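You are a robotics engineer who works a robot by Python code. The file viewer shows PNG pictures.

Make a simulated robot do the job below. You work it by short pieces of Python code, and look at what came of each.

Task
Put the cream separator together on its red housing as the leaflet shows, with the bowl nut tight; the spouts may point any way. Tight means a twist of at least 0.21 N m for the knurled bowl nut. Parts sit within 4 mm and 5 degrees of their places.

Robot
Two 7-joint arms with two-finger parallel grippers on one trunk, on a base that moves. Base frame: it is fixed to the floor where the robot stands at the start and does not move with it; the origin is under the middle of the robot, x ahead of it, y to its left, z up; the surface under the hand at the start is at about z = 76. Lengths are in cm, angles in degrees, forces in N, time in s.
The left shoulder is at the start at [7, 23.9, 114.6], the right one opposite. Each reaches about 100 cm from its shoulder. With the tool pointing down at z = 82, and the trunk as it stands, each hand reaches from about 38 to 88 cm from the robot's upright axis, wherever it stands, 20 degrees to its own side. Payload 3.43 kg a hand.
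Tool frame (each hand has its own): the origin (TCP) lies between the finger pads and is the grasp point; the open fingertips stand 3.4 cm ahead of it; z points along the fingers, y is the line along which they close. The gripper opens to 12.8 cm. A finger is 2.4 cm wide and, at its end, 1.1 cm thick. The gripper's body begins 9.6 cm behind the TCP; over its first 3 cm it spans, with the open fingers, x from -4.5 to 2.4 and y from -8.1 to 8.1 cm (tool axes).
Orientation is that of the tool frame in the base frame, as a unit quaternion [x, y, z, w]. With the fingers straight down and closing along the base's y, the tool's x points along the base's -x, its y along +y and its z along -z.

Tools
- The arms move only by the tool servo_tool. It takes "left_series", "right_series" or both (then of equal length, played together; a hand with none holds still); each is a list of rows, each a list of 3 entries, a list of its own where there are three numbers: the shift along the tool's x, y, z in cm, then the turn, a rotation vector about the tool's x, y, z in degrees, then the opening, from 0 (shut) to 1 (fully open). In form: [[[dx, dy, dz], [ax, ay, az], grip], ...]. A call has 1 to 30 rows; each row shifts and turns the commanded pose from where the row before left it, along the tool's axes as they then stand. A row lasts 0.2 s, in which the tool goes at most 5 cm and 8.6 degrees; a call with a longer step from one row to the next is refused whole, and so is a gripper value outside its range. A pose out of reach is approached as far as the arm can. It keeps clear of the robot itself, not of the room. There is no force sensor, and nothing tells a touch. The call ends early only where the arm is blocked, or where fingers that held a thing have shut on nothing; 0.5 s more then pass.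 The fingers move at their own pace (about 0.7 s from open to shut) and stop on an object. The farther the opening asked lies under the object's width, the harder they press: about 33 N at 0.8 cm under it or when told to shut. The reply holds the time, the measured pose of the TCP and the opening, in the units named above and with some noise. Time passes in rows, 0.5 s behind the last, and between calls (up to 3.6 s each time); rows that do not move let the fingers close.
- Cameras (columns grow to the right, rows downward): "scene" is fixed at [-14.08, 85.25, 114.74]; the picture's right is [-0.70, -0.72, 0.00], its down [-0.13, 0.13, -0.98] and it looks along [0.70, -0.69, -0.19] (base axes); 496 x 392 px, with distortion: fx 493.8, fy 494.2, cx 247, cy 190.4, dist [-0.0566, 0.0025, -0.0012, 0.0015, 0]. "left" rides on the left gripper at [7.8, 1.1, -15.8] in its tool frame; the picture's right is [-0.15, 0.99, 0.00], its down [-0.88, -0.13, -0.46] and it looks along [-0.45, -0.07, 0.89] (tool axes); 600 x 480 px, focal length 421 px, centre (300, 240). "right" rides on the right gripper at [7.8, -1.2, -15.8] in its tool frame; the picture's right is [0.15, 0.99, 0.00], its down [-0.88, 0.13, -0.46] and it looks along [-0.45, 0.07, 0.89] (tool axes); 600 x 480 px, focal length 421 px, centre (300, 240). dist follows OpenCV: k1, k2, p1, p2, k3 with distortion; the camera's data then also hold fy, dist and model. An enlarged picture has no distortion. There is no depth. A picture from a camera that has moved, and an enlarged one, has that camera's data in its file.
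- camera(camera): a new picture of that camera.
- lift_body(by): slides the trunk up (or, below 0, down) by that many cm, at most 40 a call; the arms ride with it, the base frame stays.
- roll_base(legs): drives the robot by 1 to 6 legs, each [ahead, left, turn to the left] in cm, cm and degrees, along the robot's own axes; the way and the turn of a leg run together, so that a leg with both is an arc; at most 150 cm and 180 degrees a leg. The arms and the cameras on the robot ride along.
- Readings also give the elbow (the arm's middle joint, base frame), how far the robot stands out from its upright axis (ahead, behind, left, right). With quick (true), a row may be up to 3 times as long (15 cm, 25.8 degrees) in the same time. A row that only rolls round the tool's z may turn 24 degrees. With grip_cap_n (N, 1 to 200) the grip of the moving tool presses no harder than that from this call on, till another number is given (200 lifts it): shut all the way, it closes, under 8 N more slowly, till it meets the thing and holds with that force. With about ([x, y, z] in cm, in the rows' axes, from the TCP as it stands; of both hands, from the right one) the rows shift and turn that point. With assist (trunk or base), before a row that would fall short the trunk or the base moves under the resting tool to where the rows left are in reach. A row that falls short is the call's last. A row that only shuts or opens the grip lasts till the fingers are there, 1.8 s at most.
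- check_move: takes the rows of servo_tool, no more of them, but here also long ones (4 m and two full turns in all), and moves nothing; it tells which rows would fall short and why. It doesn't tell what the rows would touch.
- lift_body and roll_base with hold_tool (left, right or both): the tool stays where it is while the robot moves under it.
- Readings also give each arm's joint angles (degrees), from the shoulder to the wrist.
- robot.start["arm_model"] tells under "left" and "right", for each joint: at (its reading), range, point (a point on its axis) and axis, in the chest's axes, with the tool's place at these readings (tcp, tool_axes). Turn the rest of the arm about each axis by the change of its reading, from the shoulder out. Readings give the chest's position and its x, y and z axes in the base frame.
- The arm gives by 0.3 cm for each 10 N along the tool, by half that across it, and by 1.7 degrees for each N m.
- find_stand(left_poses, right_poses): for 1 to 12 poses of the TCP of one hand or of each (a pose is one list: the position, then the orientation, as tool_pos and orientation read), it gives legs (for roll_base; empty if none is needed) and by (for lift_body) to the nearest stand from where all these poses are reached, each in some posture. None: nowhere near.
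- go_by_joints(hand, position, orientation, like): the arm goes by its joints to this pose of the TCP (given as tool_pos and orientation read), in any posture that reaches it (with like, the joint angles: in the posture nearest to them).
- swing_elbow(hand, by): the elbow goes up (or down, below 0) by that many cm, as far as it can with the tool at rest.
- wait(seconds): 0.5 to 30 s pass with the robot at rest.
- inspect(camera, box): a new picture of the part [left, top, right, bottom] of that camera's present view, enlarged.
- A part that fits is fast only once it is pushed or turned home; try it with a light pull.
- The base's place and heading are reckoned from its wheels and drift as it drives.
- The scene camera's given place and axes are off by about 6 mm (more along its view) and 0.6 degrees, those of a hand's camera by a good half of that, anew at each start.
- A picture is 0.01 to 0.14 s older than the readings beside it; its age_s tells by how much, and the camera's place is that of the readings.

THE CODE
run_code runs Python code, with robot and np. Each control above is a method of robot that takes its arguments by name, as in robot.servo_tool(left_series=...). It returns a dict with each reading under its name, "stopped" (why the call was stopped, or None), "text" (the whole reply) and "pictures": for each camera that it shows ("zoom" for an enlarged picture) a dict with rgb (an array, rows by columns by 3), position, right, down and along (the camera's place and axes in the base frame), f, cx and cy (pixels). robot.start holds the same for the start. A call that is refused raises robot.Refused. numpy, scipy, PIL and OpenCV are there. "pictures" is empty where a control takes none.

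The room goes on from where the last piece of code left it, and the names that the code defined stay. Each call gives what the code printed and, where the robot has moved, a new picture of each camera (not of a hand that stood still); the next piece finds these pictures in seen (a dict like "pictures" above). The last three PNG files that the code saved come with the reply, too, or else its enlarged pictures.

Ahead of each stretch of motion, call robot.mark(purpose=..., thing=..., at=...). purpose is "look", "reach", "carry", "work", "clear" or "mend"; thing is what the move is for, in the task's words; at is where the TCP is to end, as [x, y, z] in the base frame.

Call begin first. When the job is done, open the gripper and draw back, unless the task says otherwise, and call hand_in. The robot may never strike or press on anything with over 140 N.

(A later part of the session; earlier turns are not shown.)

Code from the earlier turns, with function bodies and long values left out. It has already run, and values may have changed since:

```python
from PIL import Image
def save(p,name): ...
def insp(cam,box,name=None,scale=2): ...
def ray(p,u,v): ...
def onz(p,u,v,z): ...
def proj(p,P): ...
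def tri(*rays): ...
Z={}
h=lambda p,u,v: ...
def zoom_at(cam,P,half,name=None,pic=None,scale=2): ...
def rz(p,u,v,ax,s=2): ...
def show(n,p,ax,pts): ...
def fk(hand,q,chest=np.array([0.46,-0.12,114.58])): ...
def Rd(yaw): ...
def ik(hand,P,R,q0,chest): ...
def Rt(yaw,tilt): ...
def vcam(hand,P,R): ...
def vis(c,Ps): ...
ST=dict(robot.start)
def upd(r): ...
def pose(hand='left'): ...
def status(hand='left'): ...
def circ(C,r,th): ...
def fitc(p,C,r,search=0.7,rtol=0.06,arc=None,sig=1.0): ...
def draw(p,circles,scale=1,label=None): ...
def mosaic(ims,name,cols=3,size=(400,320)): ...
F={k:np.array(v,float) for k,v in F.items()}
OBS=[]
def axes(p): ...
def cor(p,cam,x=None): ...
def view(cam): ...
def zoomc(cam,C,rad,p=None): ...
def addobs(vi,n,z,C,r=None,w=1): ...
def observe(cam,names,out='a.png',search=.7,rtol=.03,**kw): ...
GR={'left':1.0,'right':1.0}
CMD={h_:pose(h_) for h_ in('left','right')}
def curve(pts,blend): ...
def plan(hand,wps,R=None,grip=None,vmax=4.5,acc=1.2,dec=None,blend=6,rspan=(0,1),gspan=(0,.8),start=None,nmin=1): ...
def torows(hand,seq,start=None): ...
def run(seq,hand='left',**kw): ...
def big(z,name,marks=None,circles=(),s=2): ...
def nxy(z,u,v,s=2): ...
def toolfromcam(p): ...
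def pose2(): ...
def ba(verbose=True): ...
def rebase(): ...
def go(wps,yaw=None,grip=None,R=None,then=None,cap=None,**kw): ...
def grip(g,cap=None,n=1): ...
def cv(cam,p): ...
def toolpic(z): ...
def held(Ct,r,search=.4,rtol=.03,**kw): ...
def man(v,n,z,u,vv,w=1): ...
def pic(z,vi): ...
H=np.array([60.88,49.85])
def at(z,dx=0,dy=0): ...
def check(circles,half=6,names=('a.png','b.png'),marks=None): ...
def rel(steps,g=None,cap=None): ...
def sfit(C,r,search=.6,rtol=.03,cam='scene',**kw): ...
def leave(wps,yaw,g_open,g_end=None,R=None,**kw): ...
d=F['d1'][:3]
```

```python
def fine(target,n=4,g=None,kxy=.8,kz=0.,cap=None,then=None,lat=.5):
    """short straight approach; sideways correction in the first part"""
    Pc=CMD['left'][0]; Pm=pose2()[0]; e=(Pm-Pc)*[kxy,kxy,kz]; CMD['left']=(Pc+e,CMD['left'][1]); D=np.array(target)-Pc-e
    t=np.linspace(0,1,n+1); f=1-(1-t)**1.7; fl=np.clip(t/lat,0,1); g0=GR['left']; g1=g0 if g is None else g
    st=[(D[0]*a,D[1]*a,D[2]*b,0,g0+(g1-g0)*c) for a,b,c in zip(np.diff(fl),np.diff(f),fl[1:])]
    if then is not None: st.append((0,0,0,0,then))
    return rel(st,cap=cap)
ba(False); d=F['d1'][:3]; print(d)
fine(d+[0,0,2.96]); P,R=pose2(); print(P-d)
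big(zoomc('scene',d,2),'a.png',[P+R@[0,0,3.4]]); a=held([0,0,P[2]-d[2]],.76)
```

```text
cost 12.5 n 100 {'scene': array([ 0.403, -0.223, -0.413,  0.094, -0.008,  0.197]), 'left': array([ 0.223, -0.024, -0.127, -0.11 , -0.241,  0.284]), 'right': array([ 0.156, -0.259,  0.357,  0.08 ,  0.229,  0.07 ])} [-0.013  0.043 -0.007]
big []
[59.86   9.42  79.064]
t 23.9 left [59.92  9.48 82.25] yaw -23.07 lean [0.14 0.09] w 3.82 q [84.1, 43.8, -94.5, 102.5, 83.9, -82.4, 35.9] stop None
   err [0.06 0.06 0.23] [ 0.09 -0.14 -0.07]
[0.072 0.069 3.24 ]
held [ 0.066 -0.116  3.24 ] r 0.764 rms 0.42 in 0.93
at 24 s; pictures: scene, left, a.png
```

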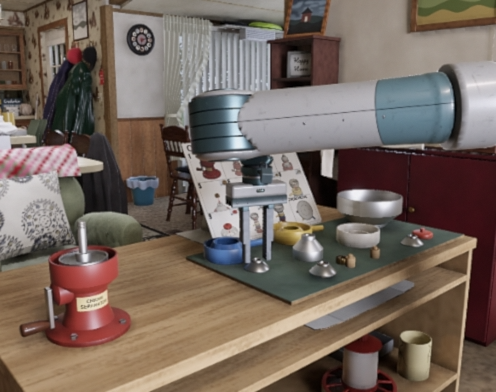

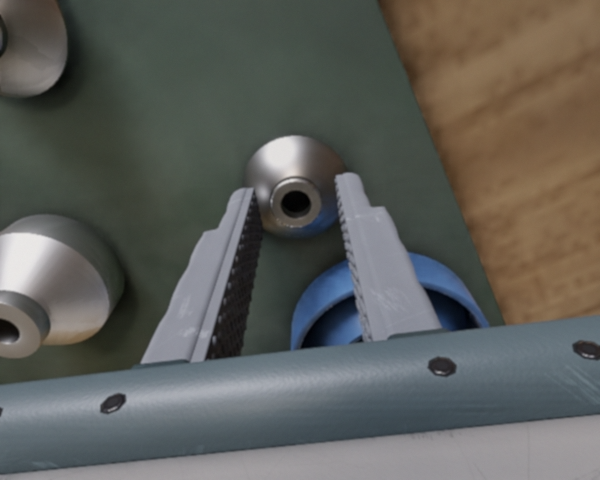

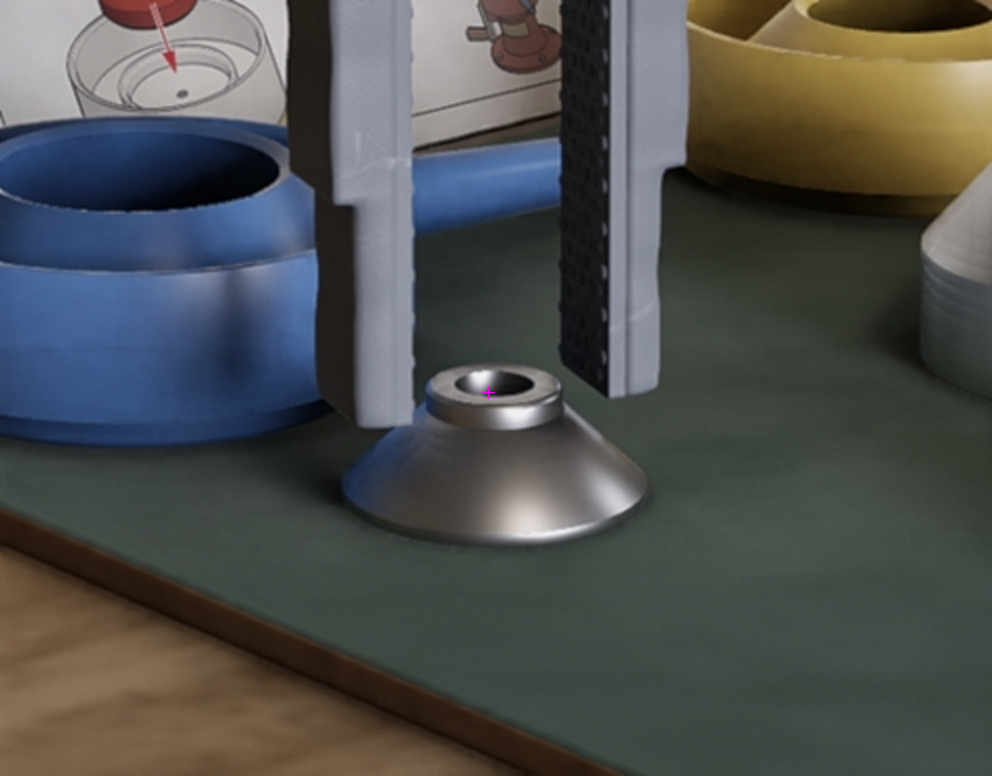

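```python
rel([(-.06,-.06,-.26,0,.27),(0,0,0,0,0)],cap=15); P,R=pose2(); print(P-d)
big(zoomc('scene',d,2),'a.png',[P+R@[0,0,3.4]]); a=held([0,0,P[2]-d[2]],.76)
```

```text
t 25.2 left [59.88  9.39 82.05] yaw -22.73 lean [0.02 0.11] w 2.5 q [83.8, 43.8, -94.5, 102.5, 83.6, -82.2, 36.4] stop None
   err [0.08 0.03 0.29] [ 0.11 -0.02  0.27]
[0.052 0.003 2.947]
held [0.058 0.01  2.947] r 0.762 rms 0.37 in 0.89
at 25 s; pictures: scene, left, a.png
```

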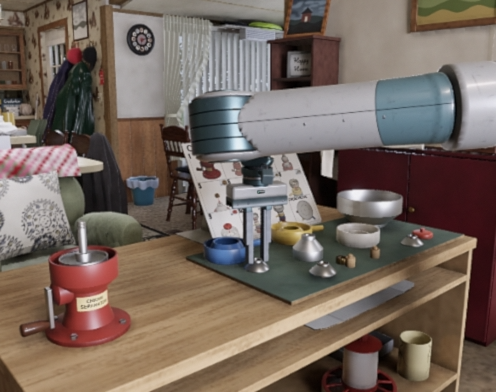

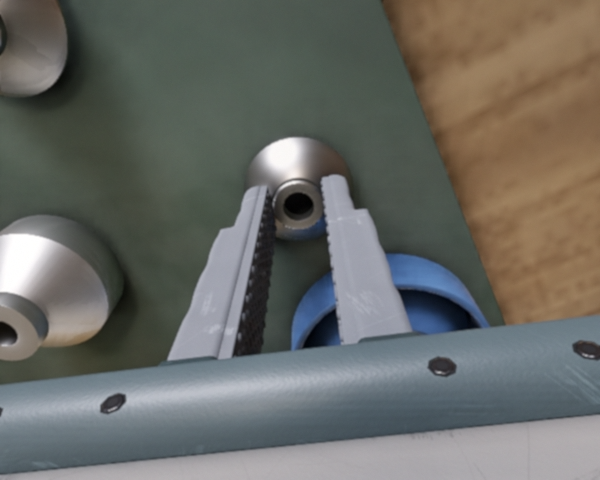

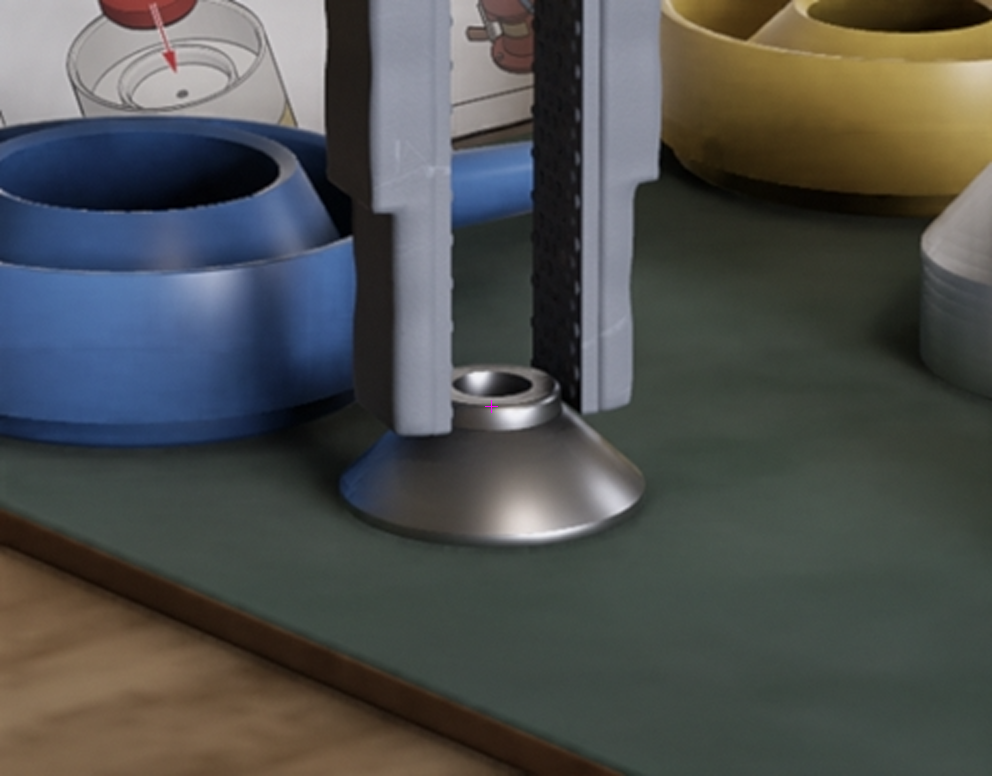

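```python
robot.mark(purpose='carry',thing='first disc',at=at(93.6).tolist())
go([[d[0],d[1],95],at(104.5,-.3,-15),at(104.5),at(100.7)],-23,blend=7,dec=.8)
def over(ztool,r,extra=(),half=3,ref=None):
    P,R=pose2(); C,r2,im=held([0,0,ztool],r); W=P+R@C; print('TCP',P,'part',W,'off',(W[:2]-H).round(2))
    circles=[(at(W[2]),r)]+[(at(W[2]-dz),rr) for dz,rr in extra]+(ref if ref is not None else [(at(95.13),.5)])
    check(circles,half); Image.fromarray(im).save('c.png'); return W
W=over(2.95,.76,[(2.1,2.9)])
```

```text
t 29.6 left [ 60.81  49.94 100.51] yaw -23.18 lean [ 0.31 -0.18] w 2.5 q [100.0, 65.3, -89.5, 65.2, 90.0, -100.1, -23.4] stop None
   err [-0.07  0.09 -0.19] [-0.18 -0.31 -0.18]
held [0.049 0.01  2.95 ] r 0.767 rms 0.42 in 0.98
TCP [ 60.824  49.851 100.502] part [60.799 49.868 97.552] off [-0.08  0.02]
at 30 s; pictures: scene, left, a.png, b.png, c.png
```

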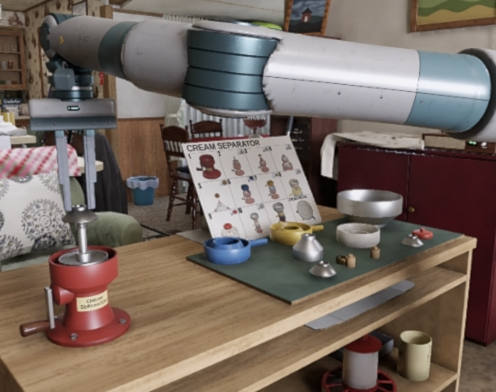

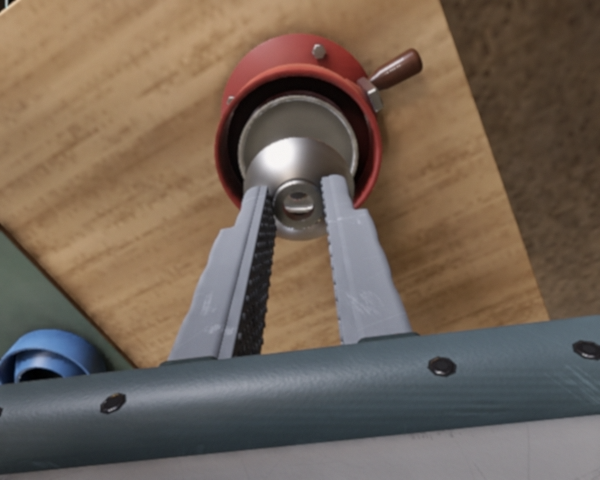

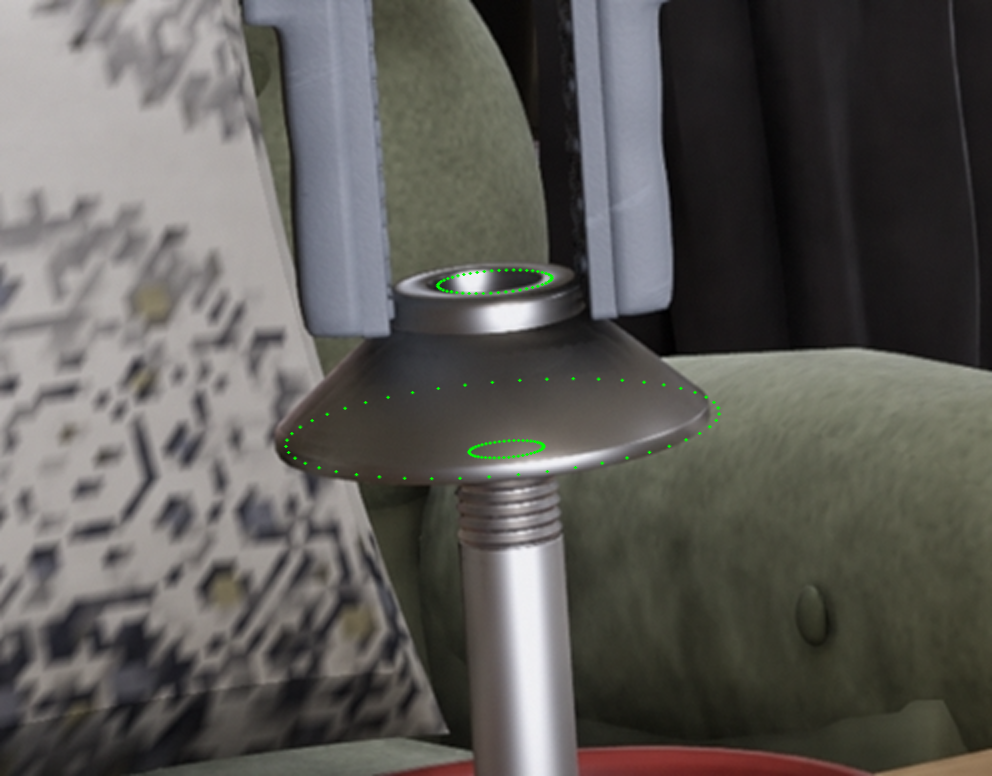

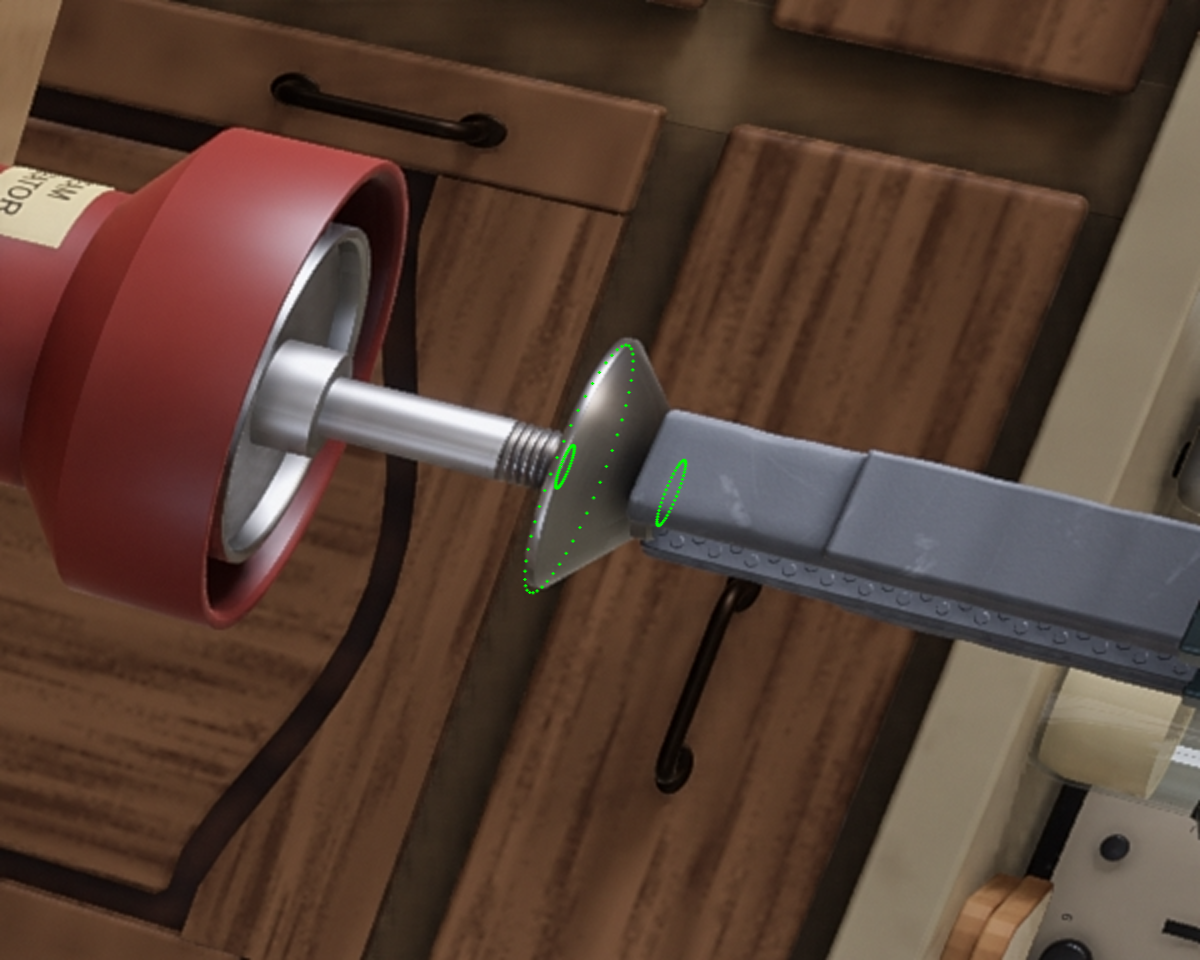

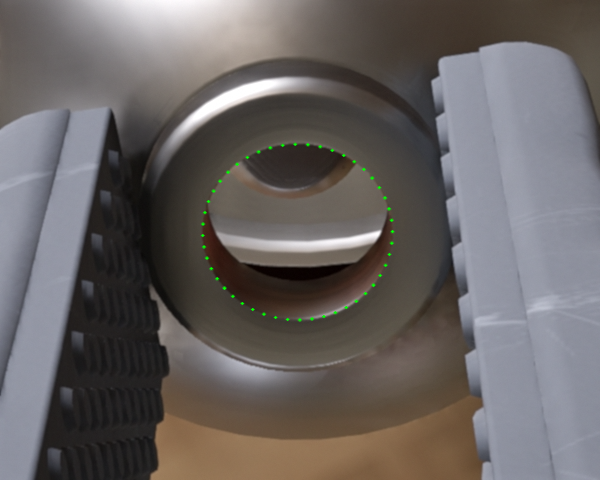

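```python
print(pose()[0],toolfromcam(robot.camera(camera='left')['pictures']['left'])[0])
W=over(2.95,.76,[(2.1,2.9)])
z=zoomc('left',W,1); zt=toolpic(z); zz=100.5-95.13
big(zt,'c.png',None,[([.049,.01,2.95],.767),([.049,.01,zz],.5),([.049,.01,zz+.25],.69)])
vi=observe('left',['hous'],'b.png',search=.4,sig=1.5,arc=(-110,110))
```

```text
[ 60.81  49.94 100.51] [ 60.838  49.762 100.495]
held [0.049 0.01  2.95 ] r 0.767 rms 0.42 in 0.97
TCP [ 60.824  49.851 100.502] part [60.799 49.868 97.552] off [-0.08  0.02]
9 left hous [60.912 49.645 89.111] d [ 0.03 -0.21  0.04] r 5.543 rms 0.32 in 0.96
at 30 s; pictures: a.png, c.png, b.png
```

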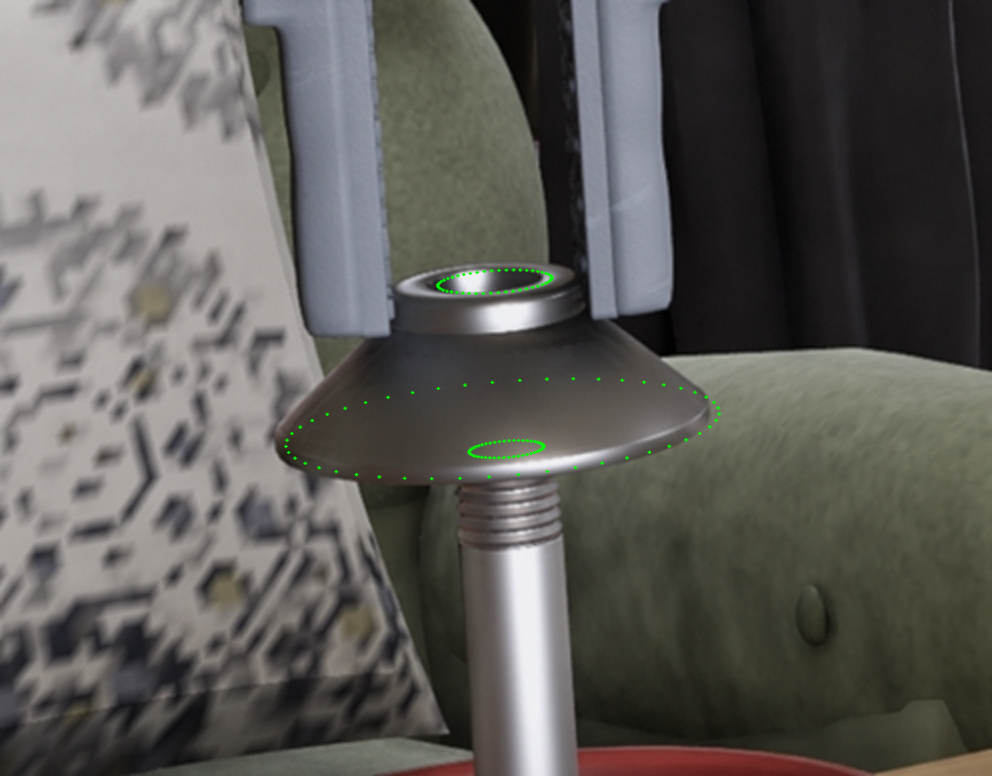

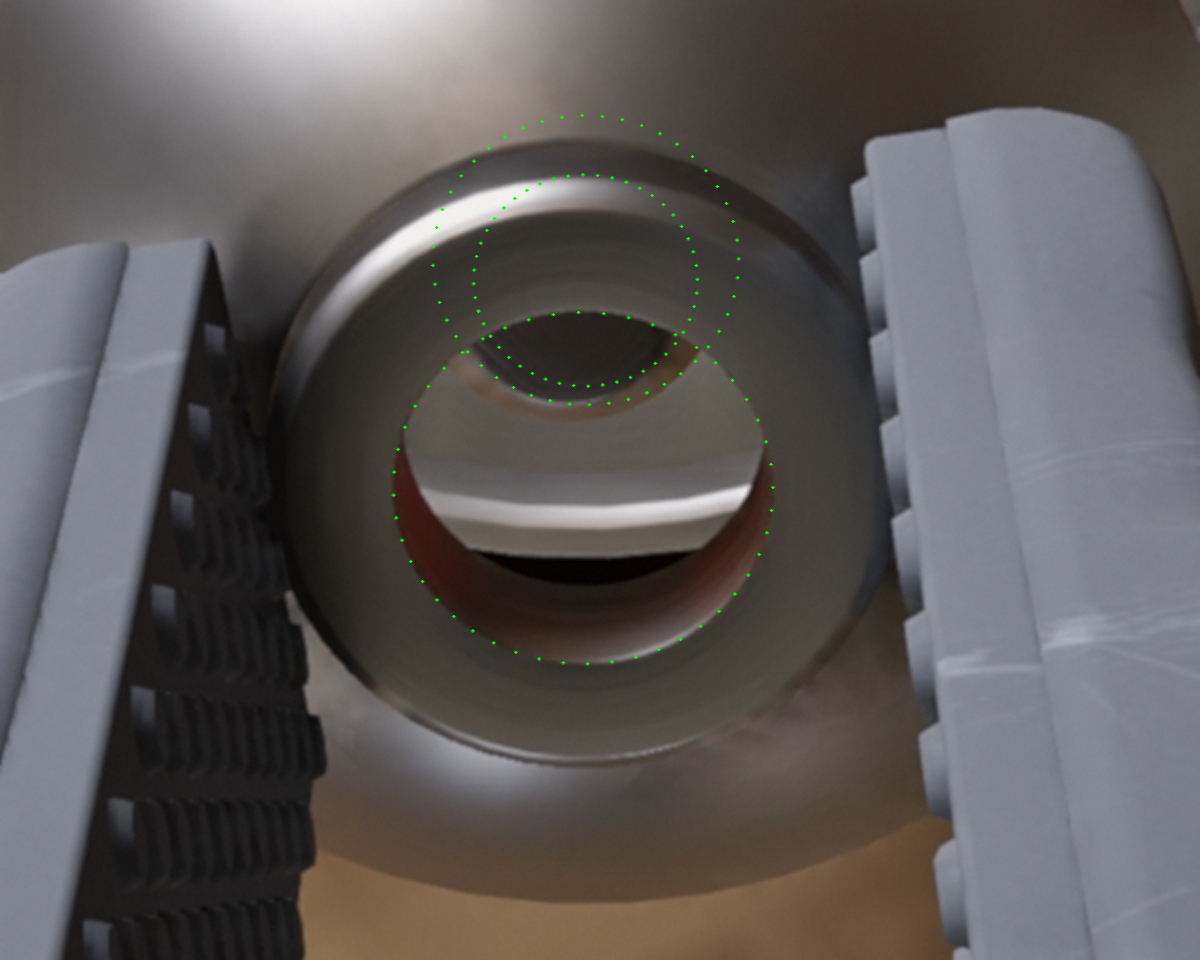

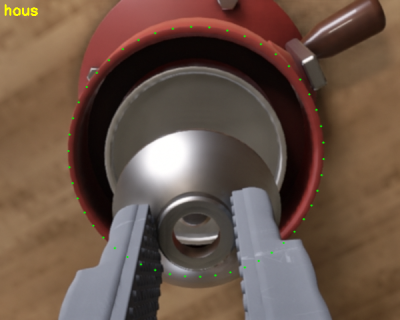

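```python
OBS[:]=[o for o in OBS if o['v']!=9]
rel([(.055,-.1,-.6),(0,0,-.6),(0,0,-.4),(0,0,-.35),(0,0,-.35)])
P,R=pose2(); a=held([0,0,2.95],.76); Image.fromarray(a[2]).save('c.png')
```

```text
t 31.0 left [60.86 49.7  98.16] yaw -23.18 lean [ 0.31 -0.18] w 2.5 q [97.5, 65.9, -89.4, 66.6, 90.0, -97.7, -22.7] stop None
   err [-0.08 -0.05 -0.24] [-0.18 -0.31 -0.18]
held [0.049 0.011 2.95 ] r 0.766 rms 0.47 in 0.93
at 31 s; pictures: scene, left, c.png
```

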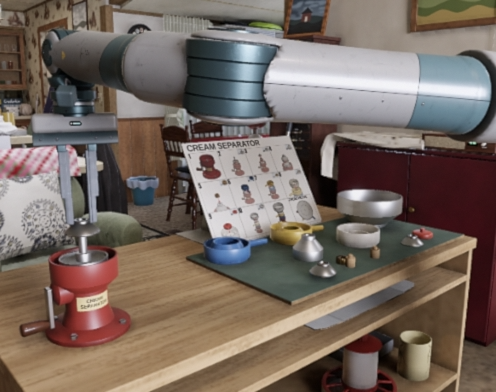

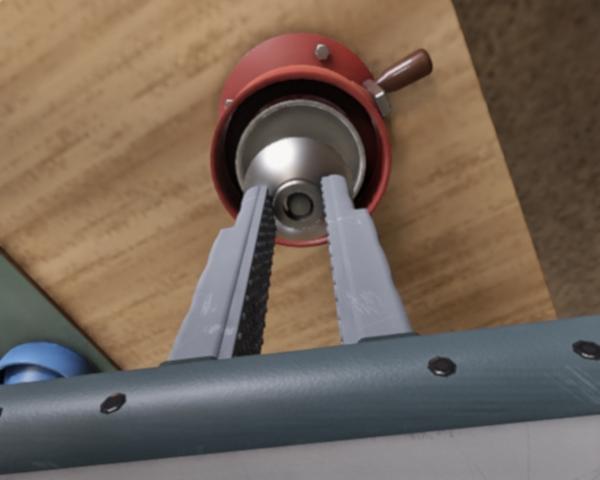

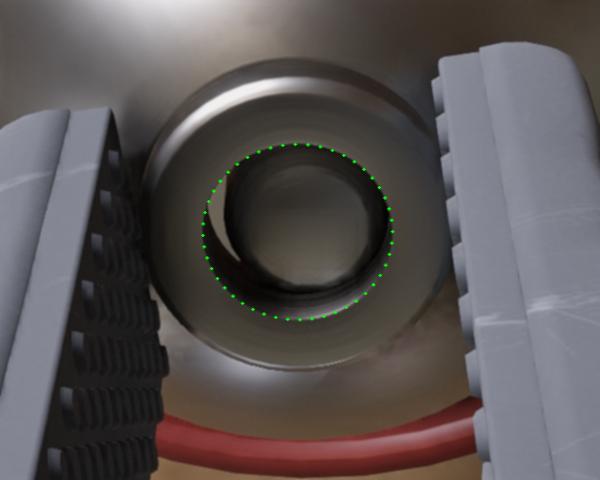

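```python
rel([(.02,.06,-.8),(0,0,-1.3),(0,0,-1.2),(0,0,-.8),(0,0,-.4),(0,0,-.2)])
P,R=pose2(); print(P); a=held([0,0,2.95],.76)
check([(at(90.62),.76),(at(90.62-2.1),2.9),(at(95.13),.5)],3,names=('a.png',))
```

```text
t 32.7 left [60.81 49.71 93.52] yaw -23.18 lean [ 0.34 -0.07] w 2.5 q [93.9, 66.6, -91.6, 67.8, 90.8, -92.0, -22.2] stop None
   err [-0.15 -0.1  -0.18] [-0.07 -0.34 -0.18]
[60.842 49.714 93.535]
held [0.058 0.016 2.95 ] r 0.770 rms 0.37 in 0.62
at 33 s; pictures: scene, left, a.png
```

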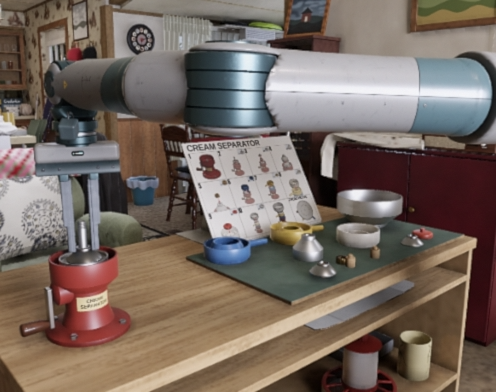

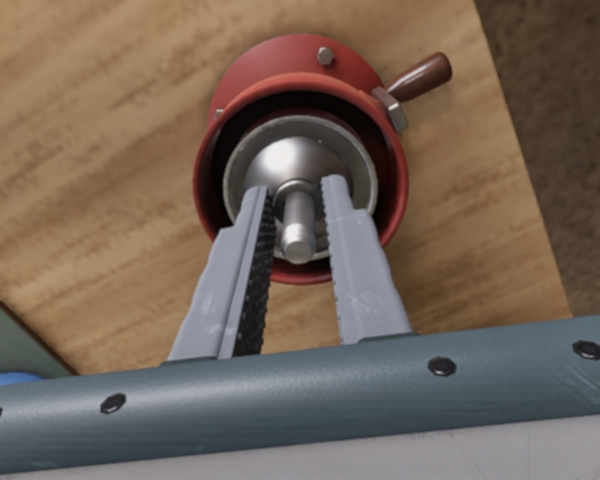

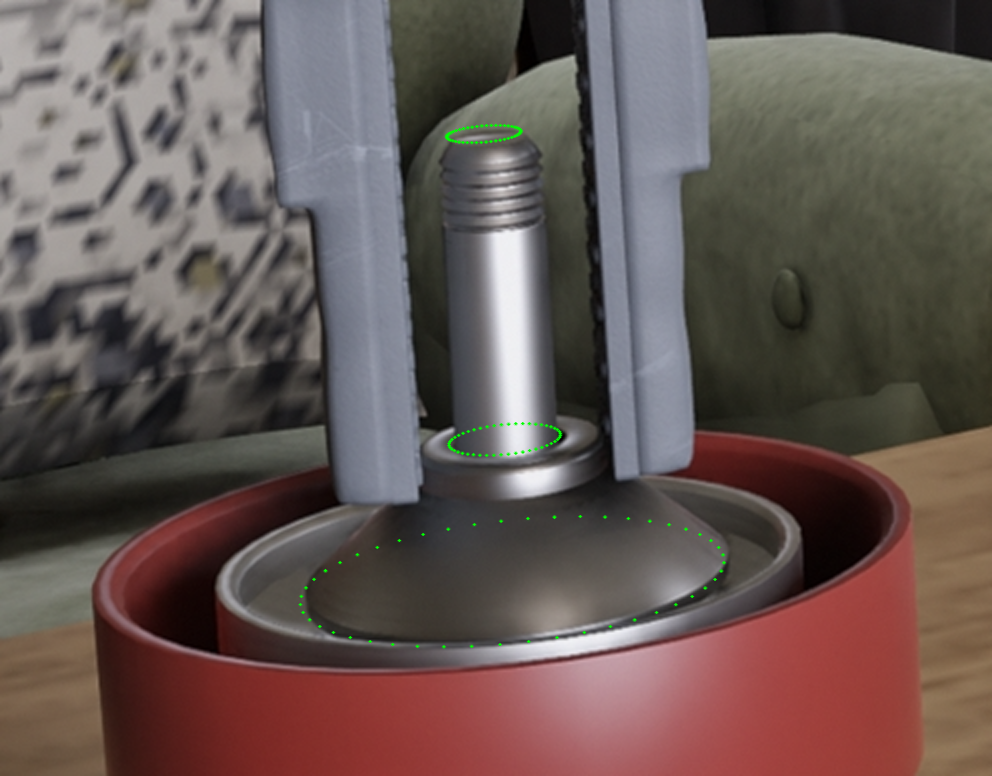

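```python
def travel(wps,yaw,grip=None,**kw): return run(plan('left',wps,Rd(yaw),grip,**kw))
robot.mark(purpose='clear',thing='first disc',at=at(100).tolist())
grip(.3)
d=F['d2'][:3].copy(); robot.mark(purpose='reach',thing='second disc',at=(d+[0,0,2.95]).tolist())
Pc=CMD['left'][0]
travel([[Pc[0],Pc[1],104],[d[0]+1,d[1]+5,96],d+[0,0,5.3]],-23,blend=5)
def pre(n,r=None,**kw):
    P,R=pose2(); C,r2,im=held(R.T@(F[n][:3]-P),r or F[n][3],**kw); W=P+R@C; print('TCP',P,'part',W,'vs model',(W-F[n][:3]).round(2),'shift needed',(W-P)[:2].round(2)); Image.fromarray(im).save('c.png'); return W
W=pre('d2')
check([(at(90.62),1.2),(at(90.62-2.1),2.9),(at(95.13),.5)],3,names=('a.png',))
P,R=pose2(); hw=1.91+.09; T4=np.array([[1.19,-hw,3.4],[-1.19,-hw,3.4],[1.19,hw,3.4]]); big(zoomc('scene',d,2),'b.png',P+T4@R.T)
```

```text
t 33.2 left [60.76 49.65 93.5 ] yaw -23.18 lean [ 0.22 -0.05] w 3.88 q [93.9, 66.6, -91.6, 67.9, 90.8, -92.0, -22.1] stop None
   err [-0.2  -0.16 -0.2 ] [-0.05 -0.22 -0.18]
t 38.1 left [46.24  2.76 85.19] yaw -23.18 lean [ 0.22 -0.05] w 3.88 q [87.2, 43.1, -96.4, 128.4, 82.9, -84.6, 62.4] stop None
   err [-0.26  0.15  0.02] [-0.05 -0.22 -0.18]
held [-0.091 -0.115  5.411] r 0.757 rms 0.49 in 0.94
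TCP [46.308  2.735 85.276] part [46.367  2.587 79.865] vs model [-0.13 -0.02 -0.  ] shift needed [ 0.06 -0.15]
at 38 s; pictures: scene, left, c.png, a.png, b.png
```

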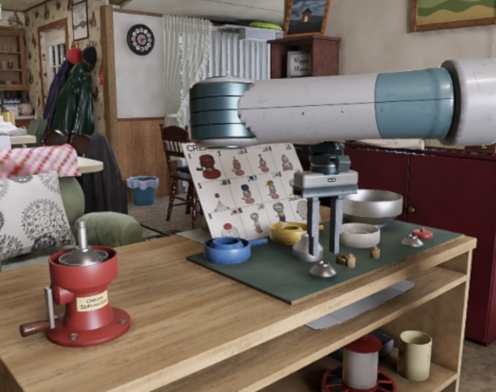

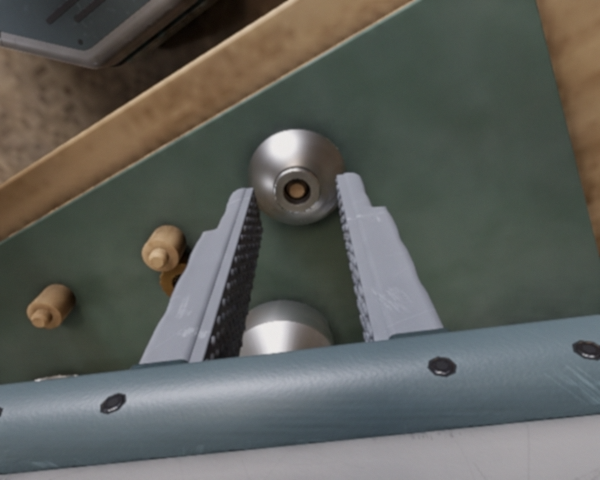

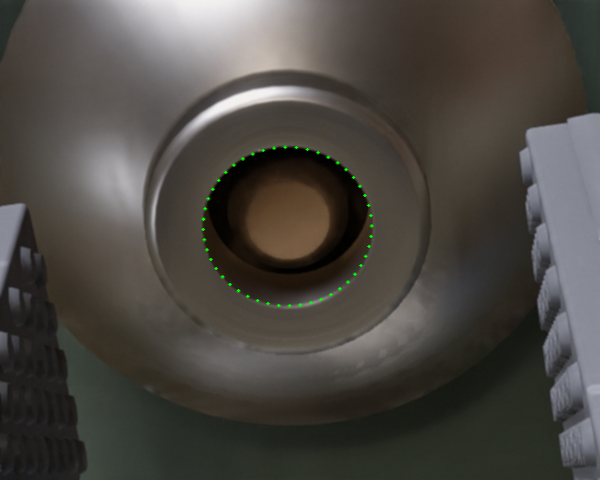

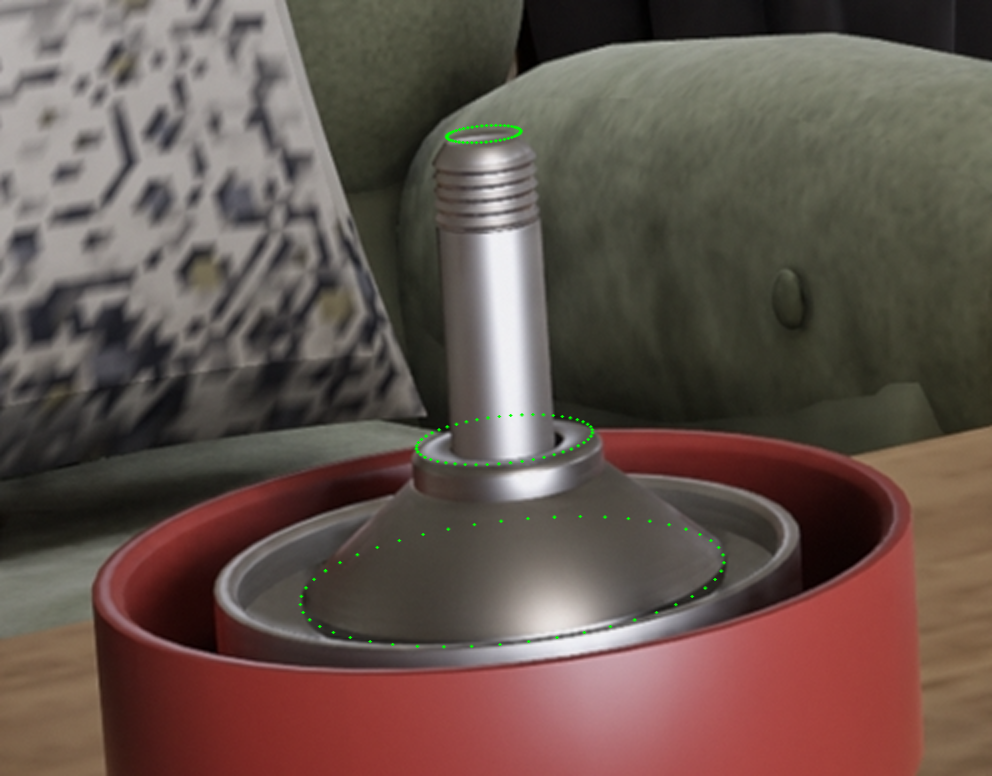

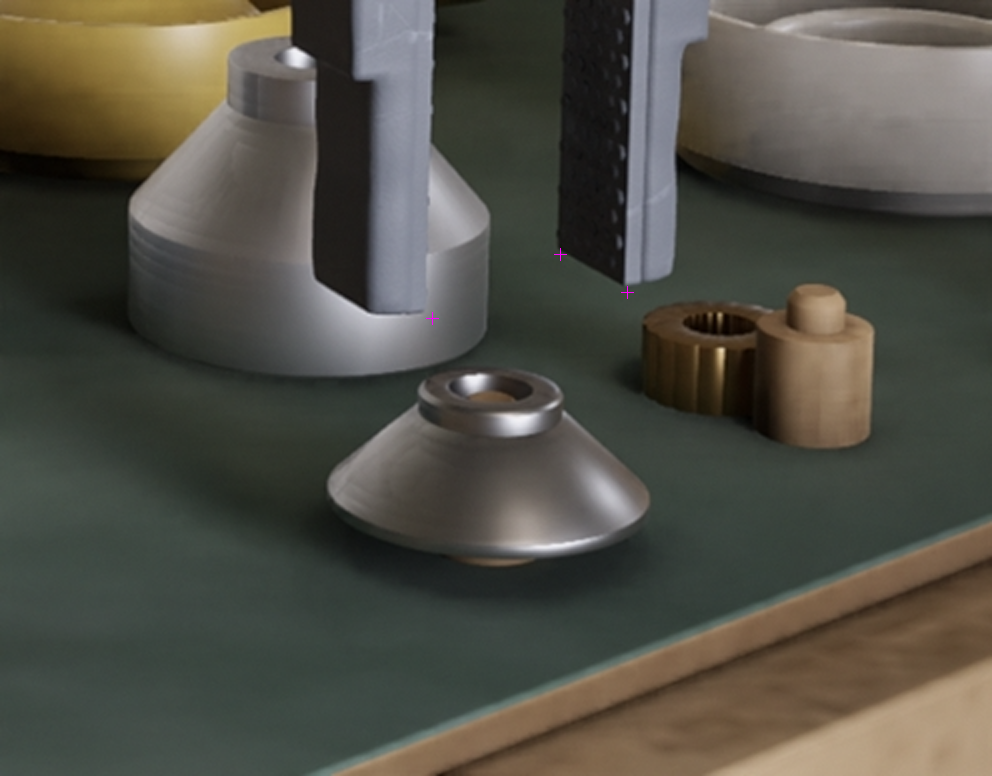

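```python
def down(D,n=4,g=None,then=None,cap=None,lat=.5):
    t=np.linspace(0,1,n+1); f=1-(1-t)**1.7; fl=np.clip(t/lat,0,1); g0=GR['left']; g1=g0 if g is None else g
    st=[(D[0]*a,D[1]*a,D[2]*b,0,g0+(g1-g0)*c) for a,b,c in zip(np.diff(fl),np.diff(f),fl[1:])]
    if then is not None: st.append((0,0,0,0,then))
    return rel(st,cap=cap)
def tips(name='b.png',half=2):
    P,R=pose2(); hw=ST['left_width']/2+.09; T4=np.array([[1.19,-hw,3.4],[-1.19,-hw,3.4],[1.19,hw,3.4],[-1.19,hw,3.4]]); big(zoomc('scene',P+R@[0,0,4],max(half,hw+1.5)),name,P+T4@R.T)
down([.1,-.16,-2.55],then=0,cap=15); P,R=pose2(); print(P-d); tips(); a=held([0,0,2.95],.76)
```

```text
t 40.8 left [46.55  2.45 82.81] yaw -23.18 lean [ 0.22 -0.05] w 2.48 q [84.6, 42.4, -97.6, 127.4, 79.5, -83.4, 62.4] stop None
   err [-0.05  0.    0.19] [-0.05 -0.22 -0.18]
[ 0.048 -0.207  2.907]
held [ 0.095 -0.001  2.95 ] r 0.762 rms 0.40 in 0.82
at 41 s; pictures: scene, left, b.png
```

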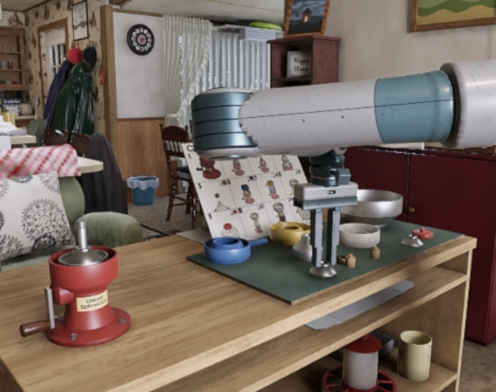

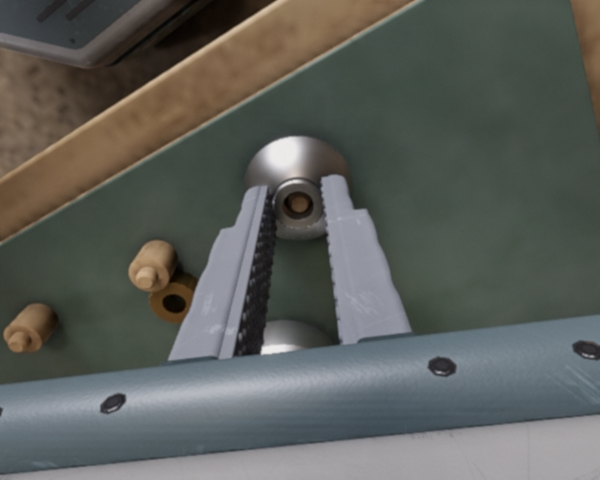

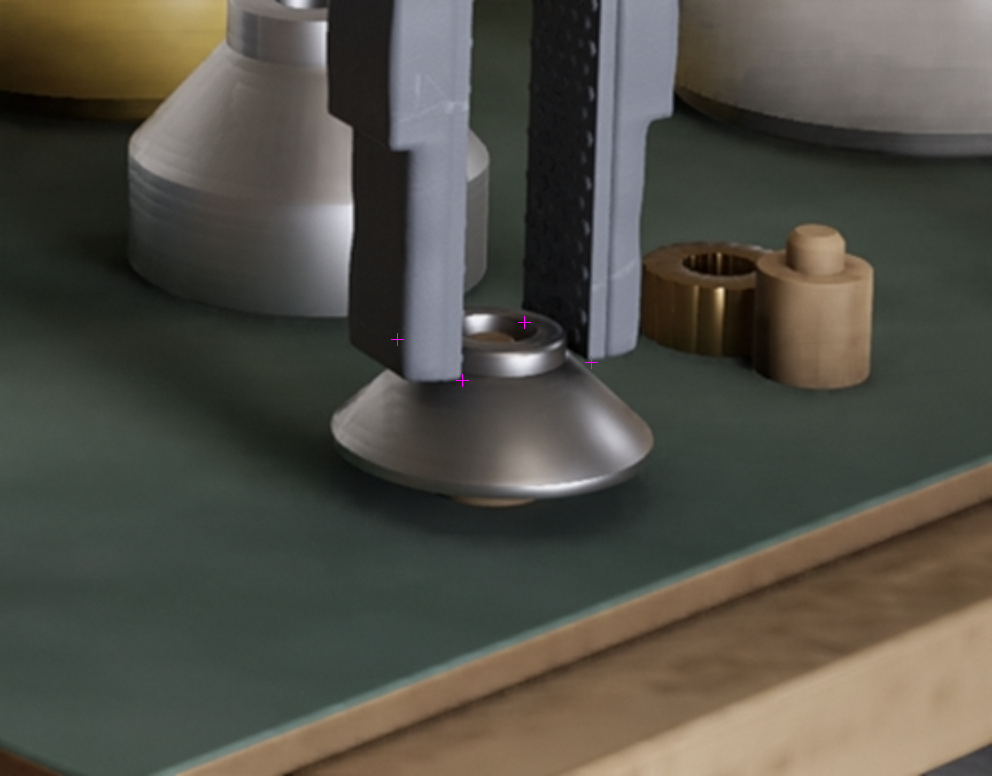

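```python
robot.mark(purpose='carry',thing='second disc',at=at(94.5).tolist())
Pc=CMD['left'][0]; ox,oy=.16,.06
travel([[Pc[0],Pc[1],94],at(104.5,-4,-15),at(104.5,ox,oy),at(100.6,ox,oy)],-23,blend=7,dec=.8)
def thru(ztool,r=.76,extra=((2.1,2.9),)):
    W=over(ztool,r,extra); C,r2,_=held([0,0,ztool],r); zz=pose2()[0][2]-95.12
    big(toolpic(zoomc('left',W,1)),'c.png',None,[(C,r2),([C[0],C[1],zz],.5),([C[0],C[1],zz+.25],.69)])
thru(2.95)
```

```text
t 46.0 left [ 61.13  49.7  100.57] yaw -23.18 lean [ 0.22 -0.05] w 2.47 q [100.3, 65.0, -90.0, 65.3, 90.1, -99.9, -23.0] stop None
   err [ 0.09 -0.21 -0.03] [-0.05 -0.22 -0.18]
held [0.083 0.002 2.95 ] r 0.767 rms 0.42 in 0.79
TCP [ 61.146  49.716 100.574] part [61.083 49.75  97.624] off [ 0.2 -0.1]
held [0.083 0.003 2.95 ] r 0.767 rms 0.41 in 0.78
at 46 s; pictures: scene, left, a.png, b.png, c.png
```

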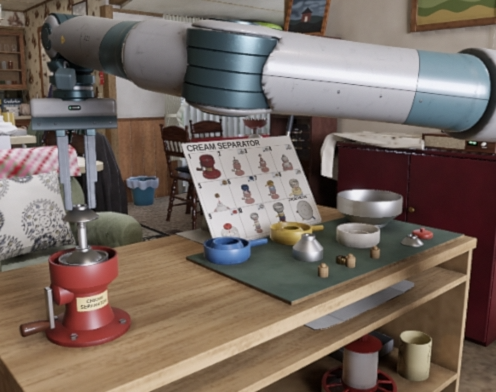

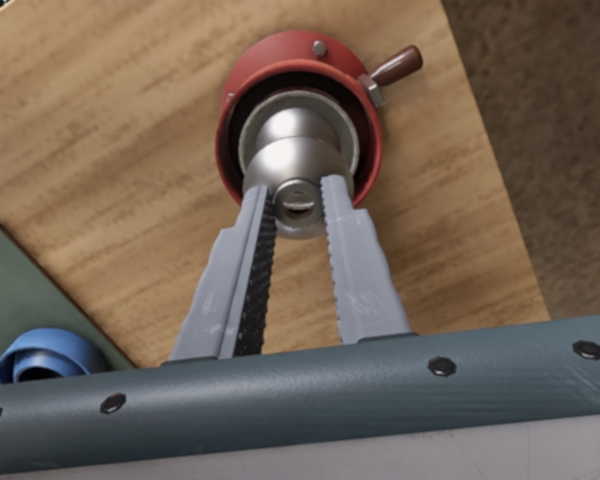

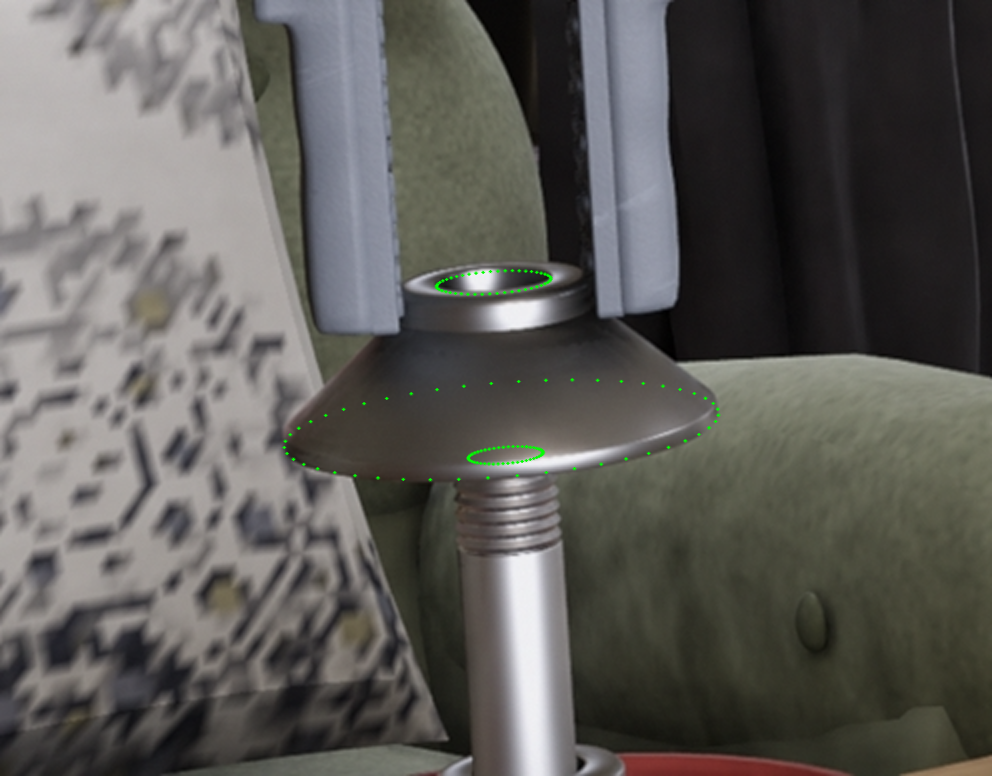

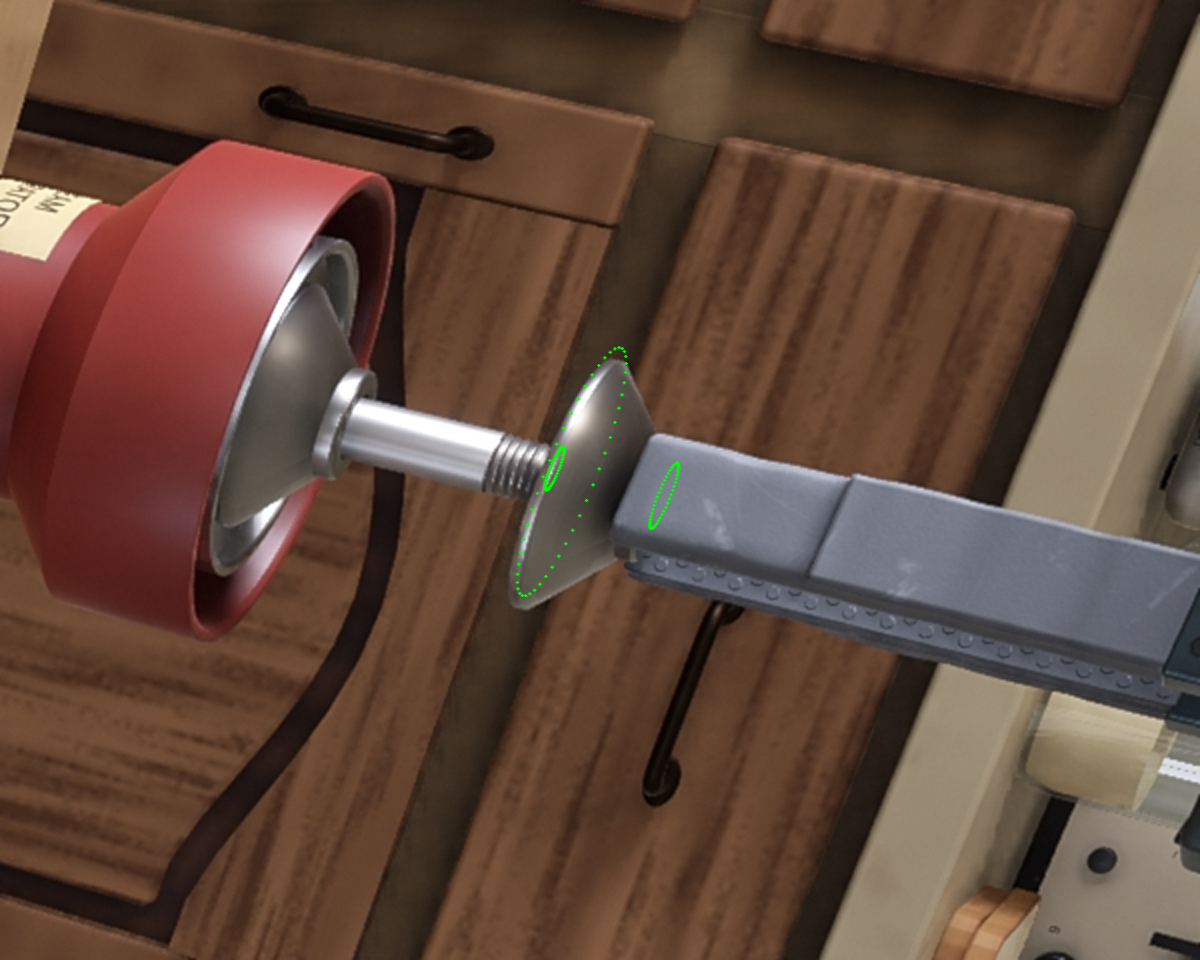

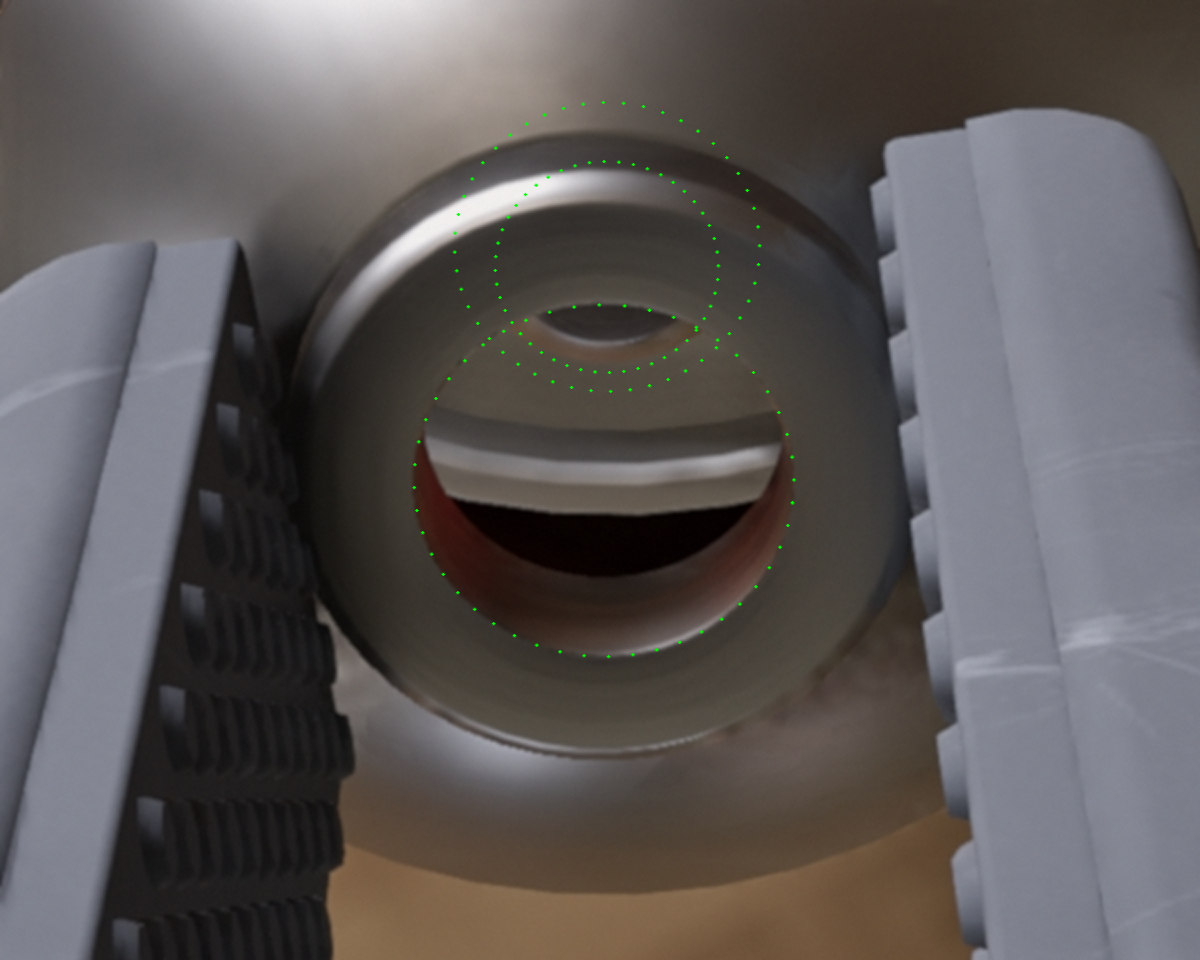

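```python
def thread(dx,dy,ztool,hub,zend,r=.76):
    z0=pose2()[0][2]; e0=z0-CMD['left'][0][2]; zc=95.13+ztool+hub; a=z0-zc-.3
    n=max(2,int(np.ceil(a/1.2)))
    rel([(dx,dy,-a/n)]+[(0,0,-a/n)]*(n-1)+[(0,0,-.4),(0,0,-.35),(0,0,-.35)])
    P,R=pose2(); C,r2,im=held([0,0,ztool],r); Image.fromarray(im).save('c.png'); print('blocked by',P[2]-(zc-.8))
    return P[2]-(zc-.8)<.2
def slide(zend,dx=0,dy=0):
    D=pose2()[0][2]-zend; w=np.array([.8,1.3,1.2,.8,.4,.2]) if D>3 else np.array([.8,1,.6,.25]); w=w/w.sum()*D
    rel([(dx,dy,-w[0])]+[(0,0,-a) for a in w[1:]]); print('at',pose2()[0],'short by',pose2()[0][2]-zend)
ok=thread(-.16,.09,2.95,.92,94.45)
```

```text
t 47.5 left [60.78 49.97 98.14] yaw -23.18 lean [ 0.22 -0.05] w 2.47 q [97.7, 65.8, -89.8, 66.4, 90.0, -97.4, -22.8] stop None
   err [-0.1  -0.03 -0.09] [-0.05 -0.22 -0.18]
held [0.084 0.002 2.95 ] r 0.766 rms 0.43 in 0.92
blocked by -0.05276654883233789
at 47 s; pictures: scene, left, c.png
```

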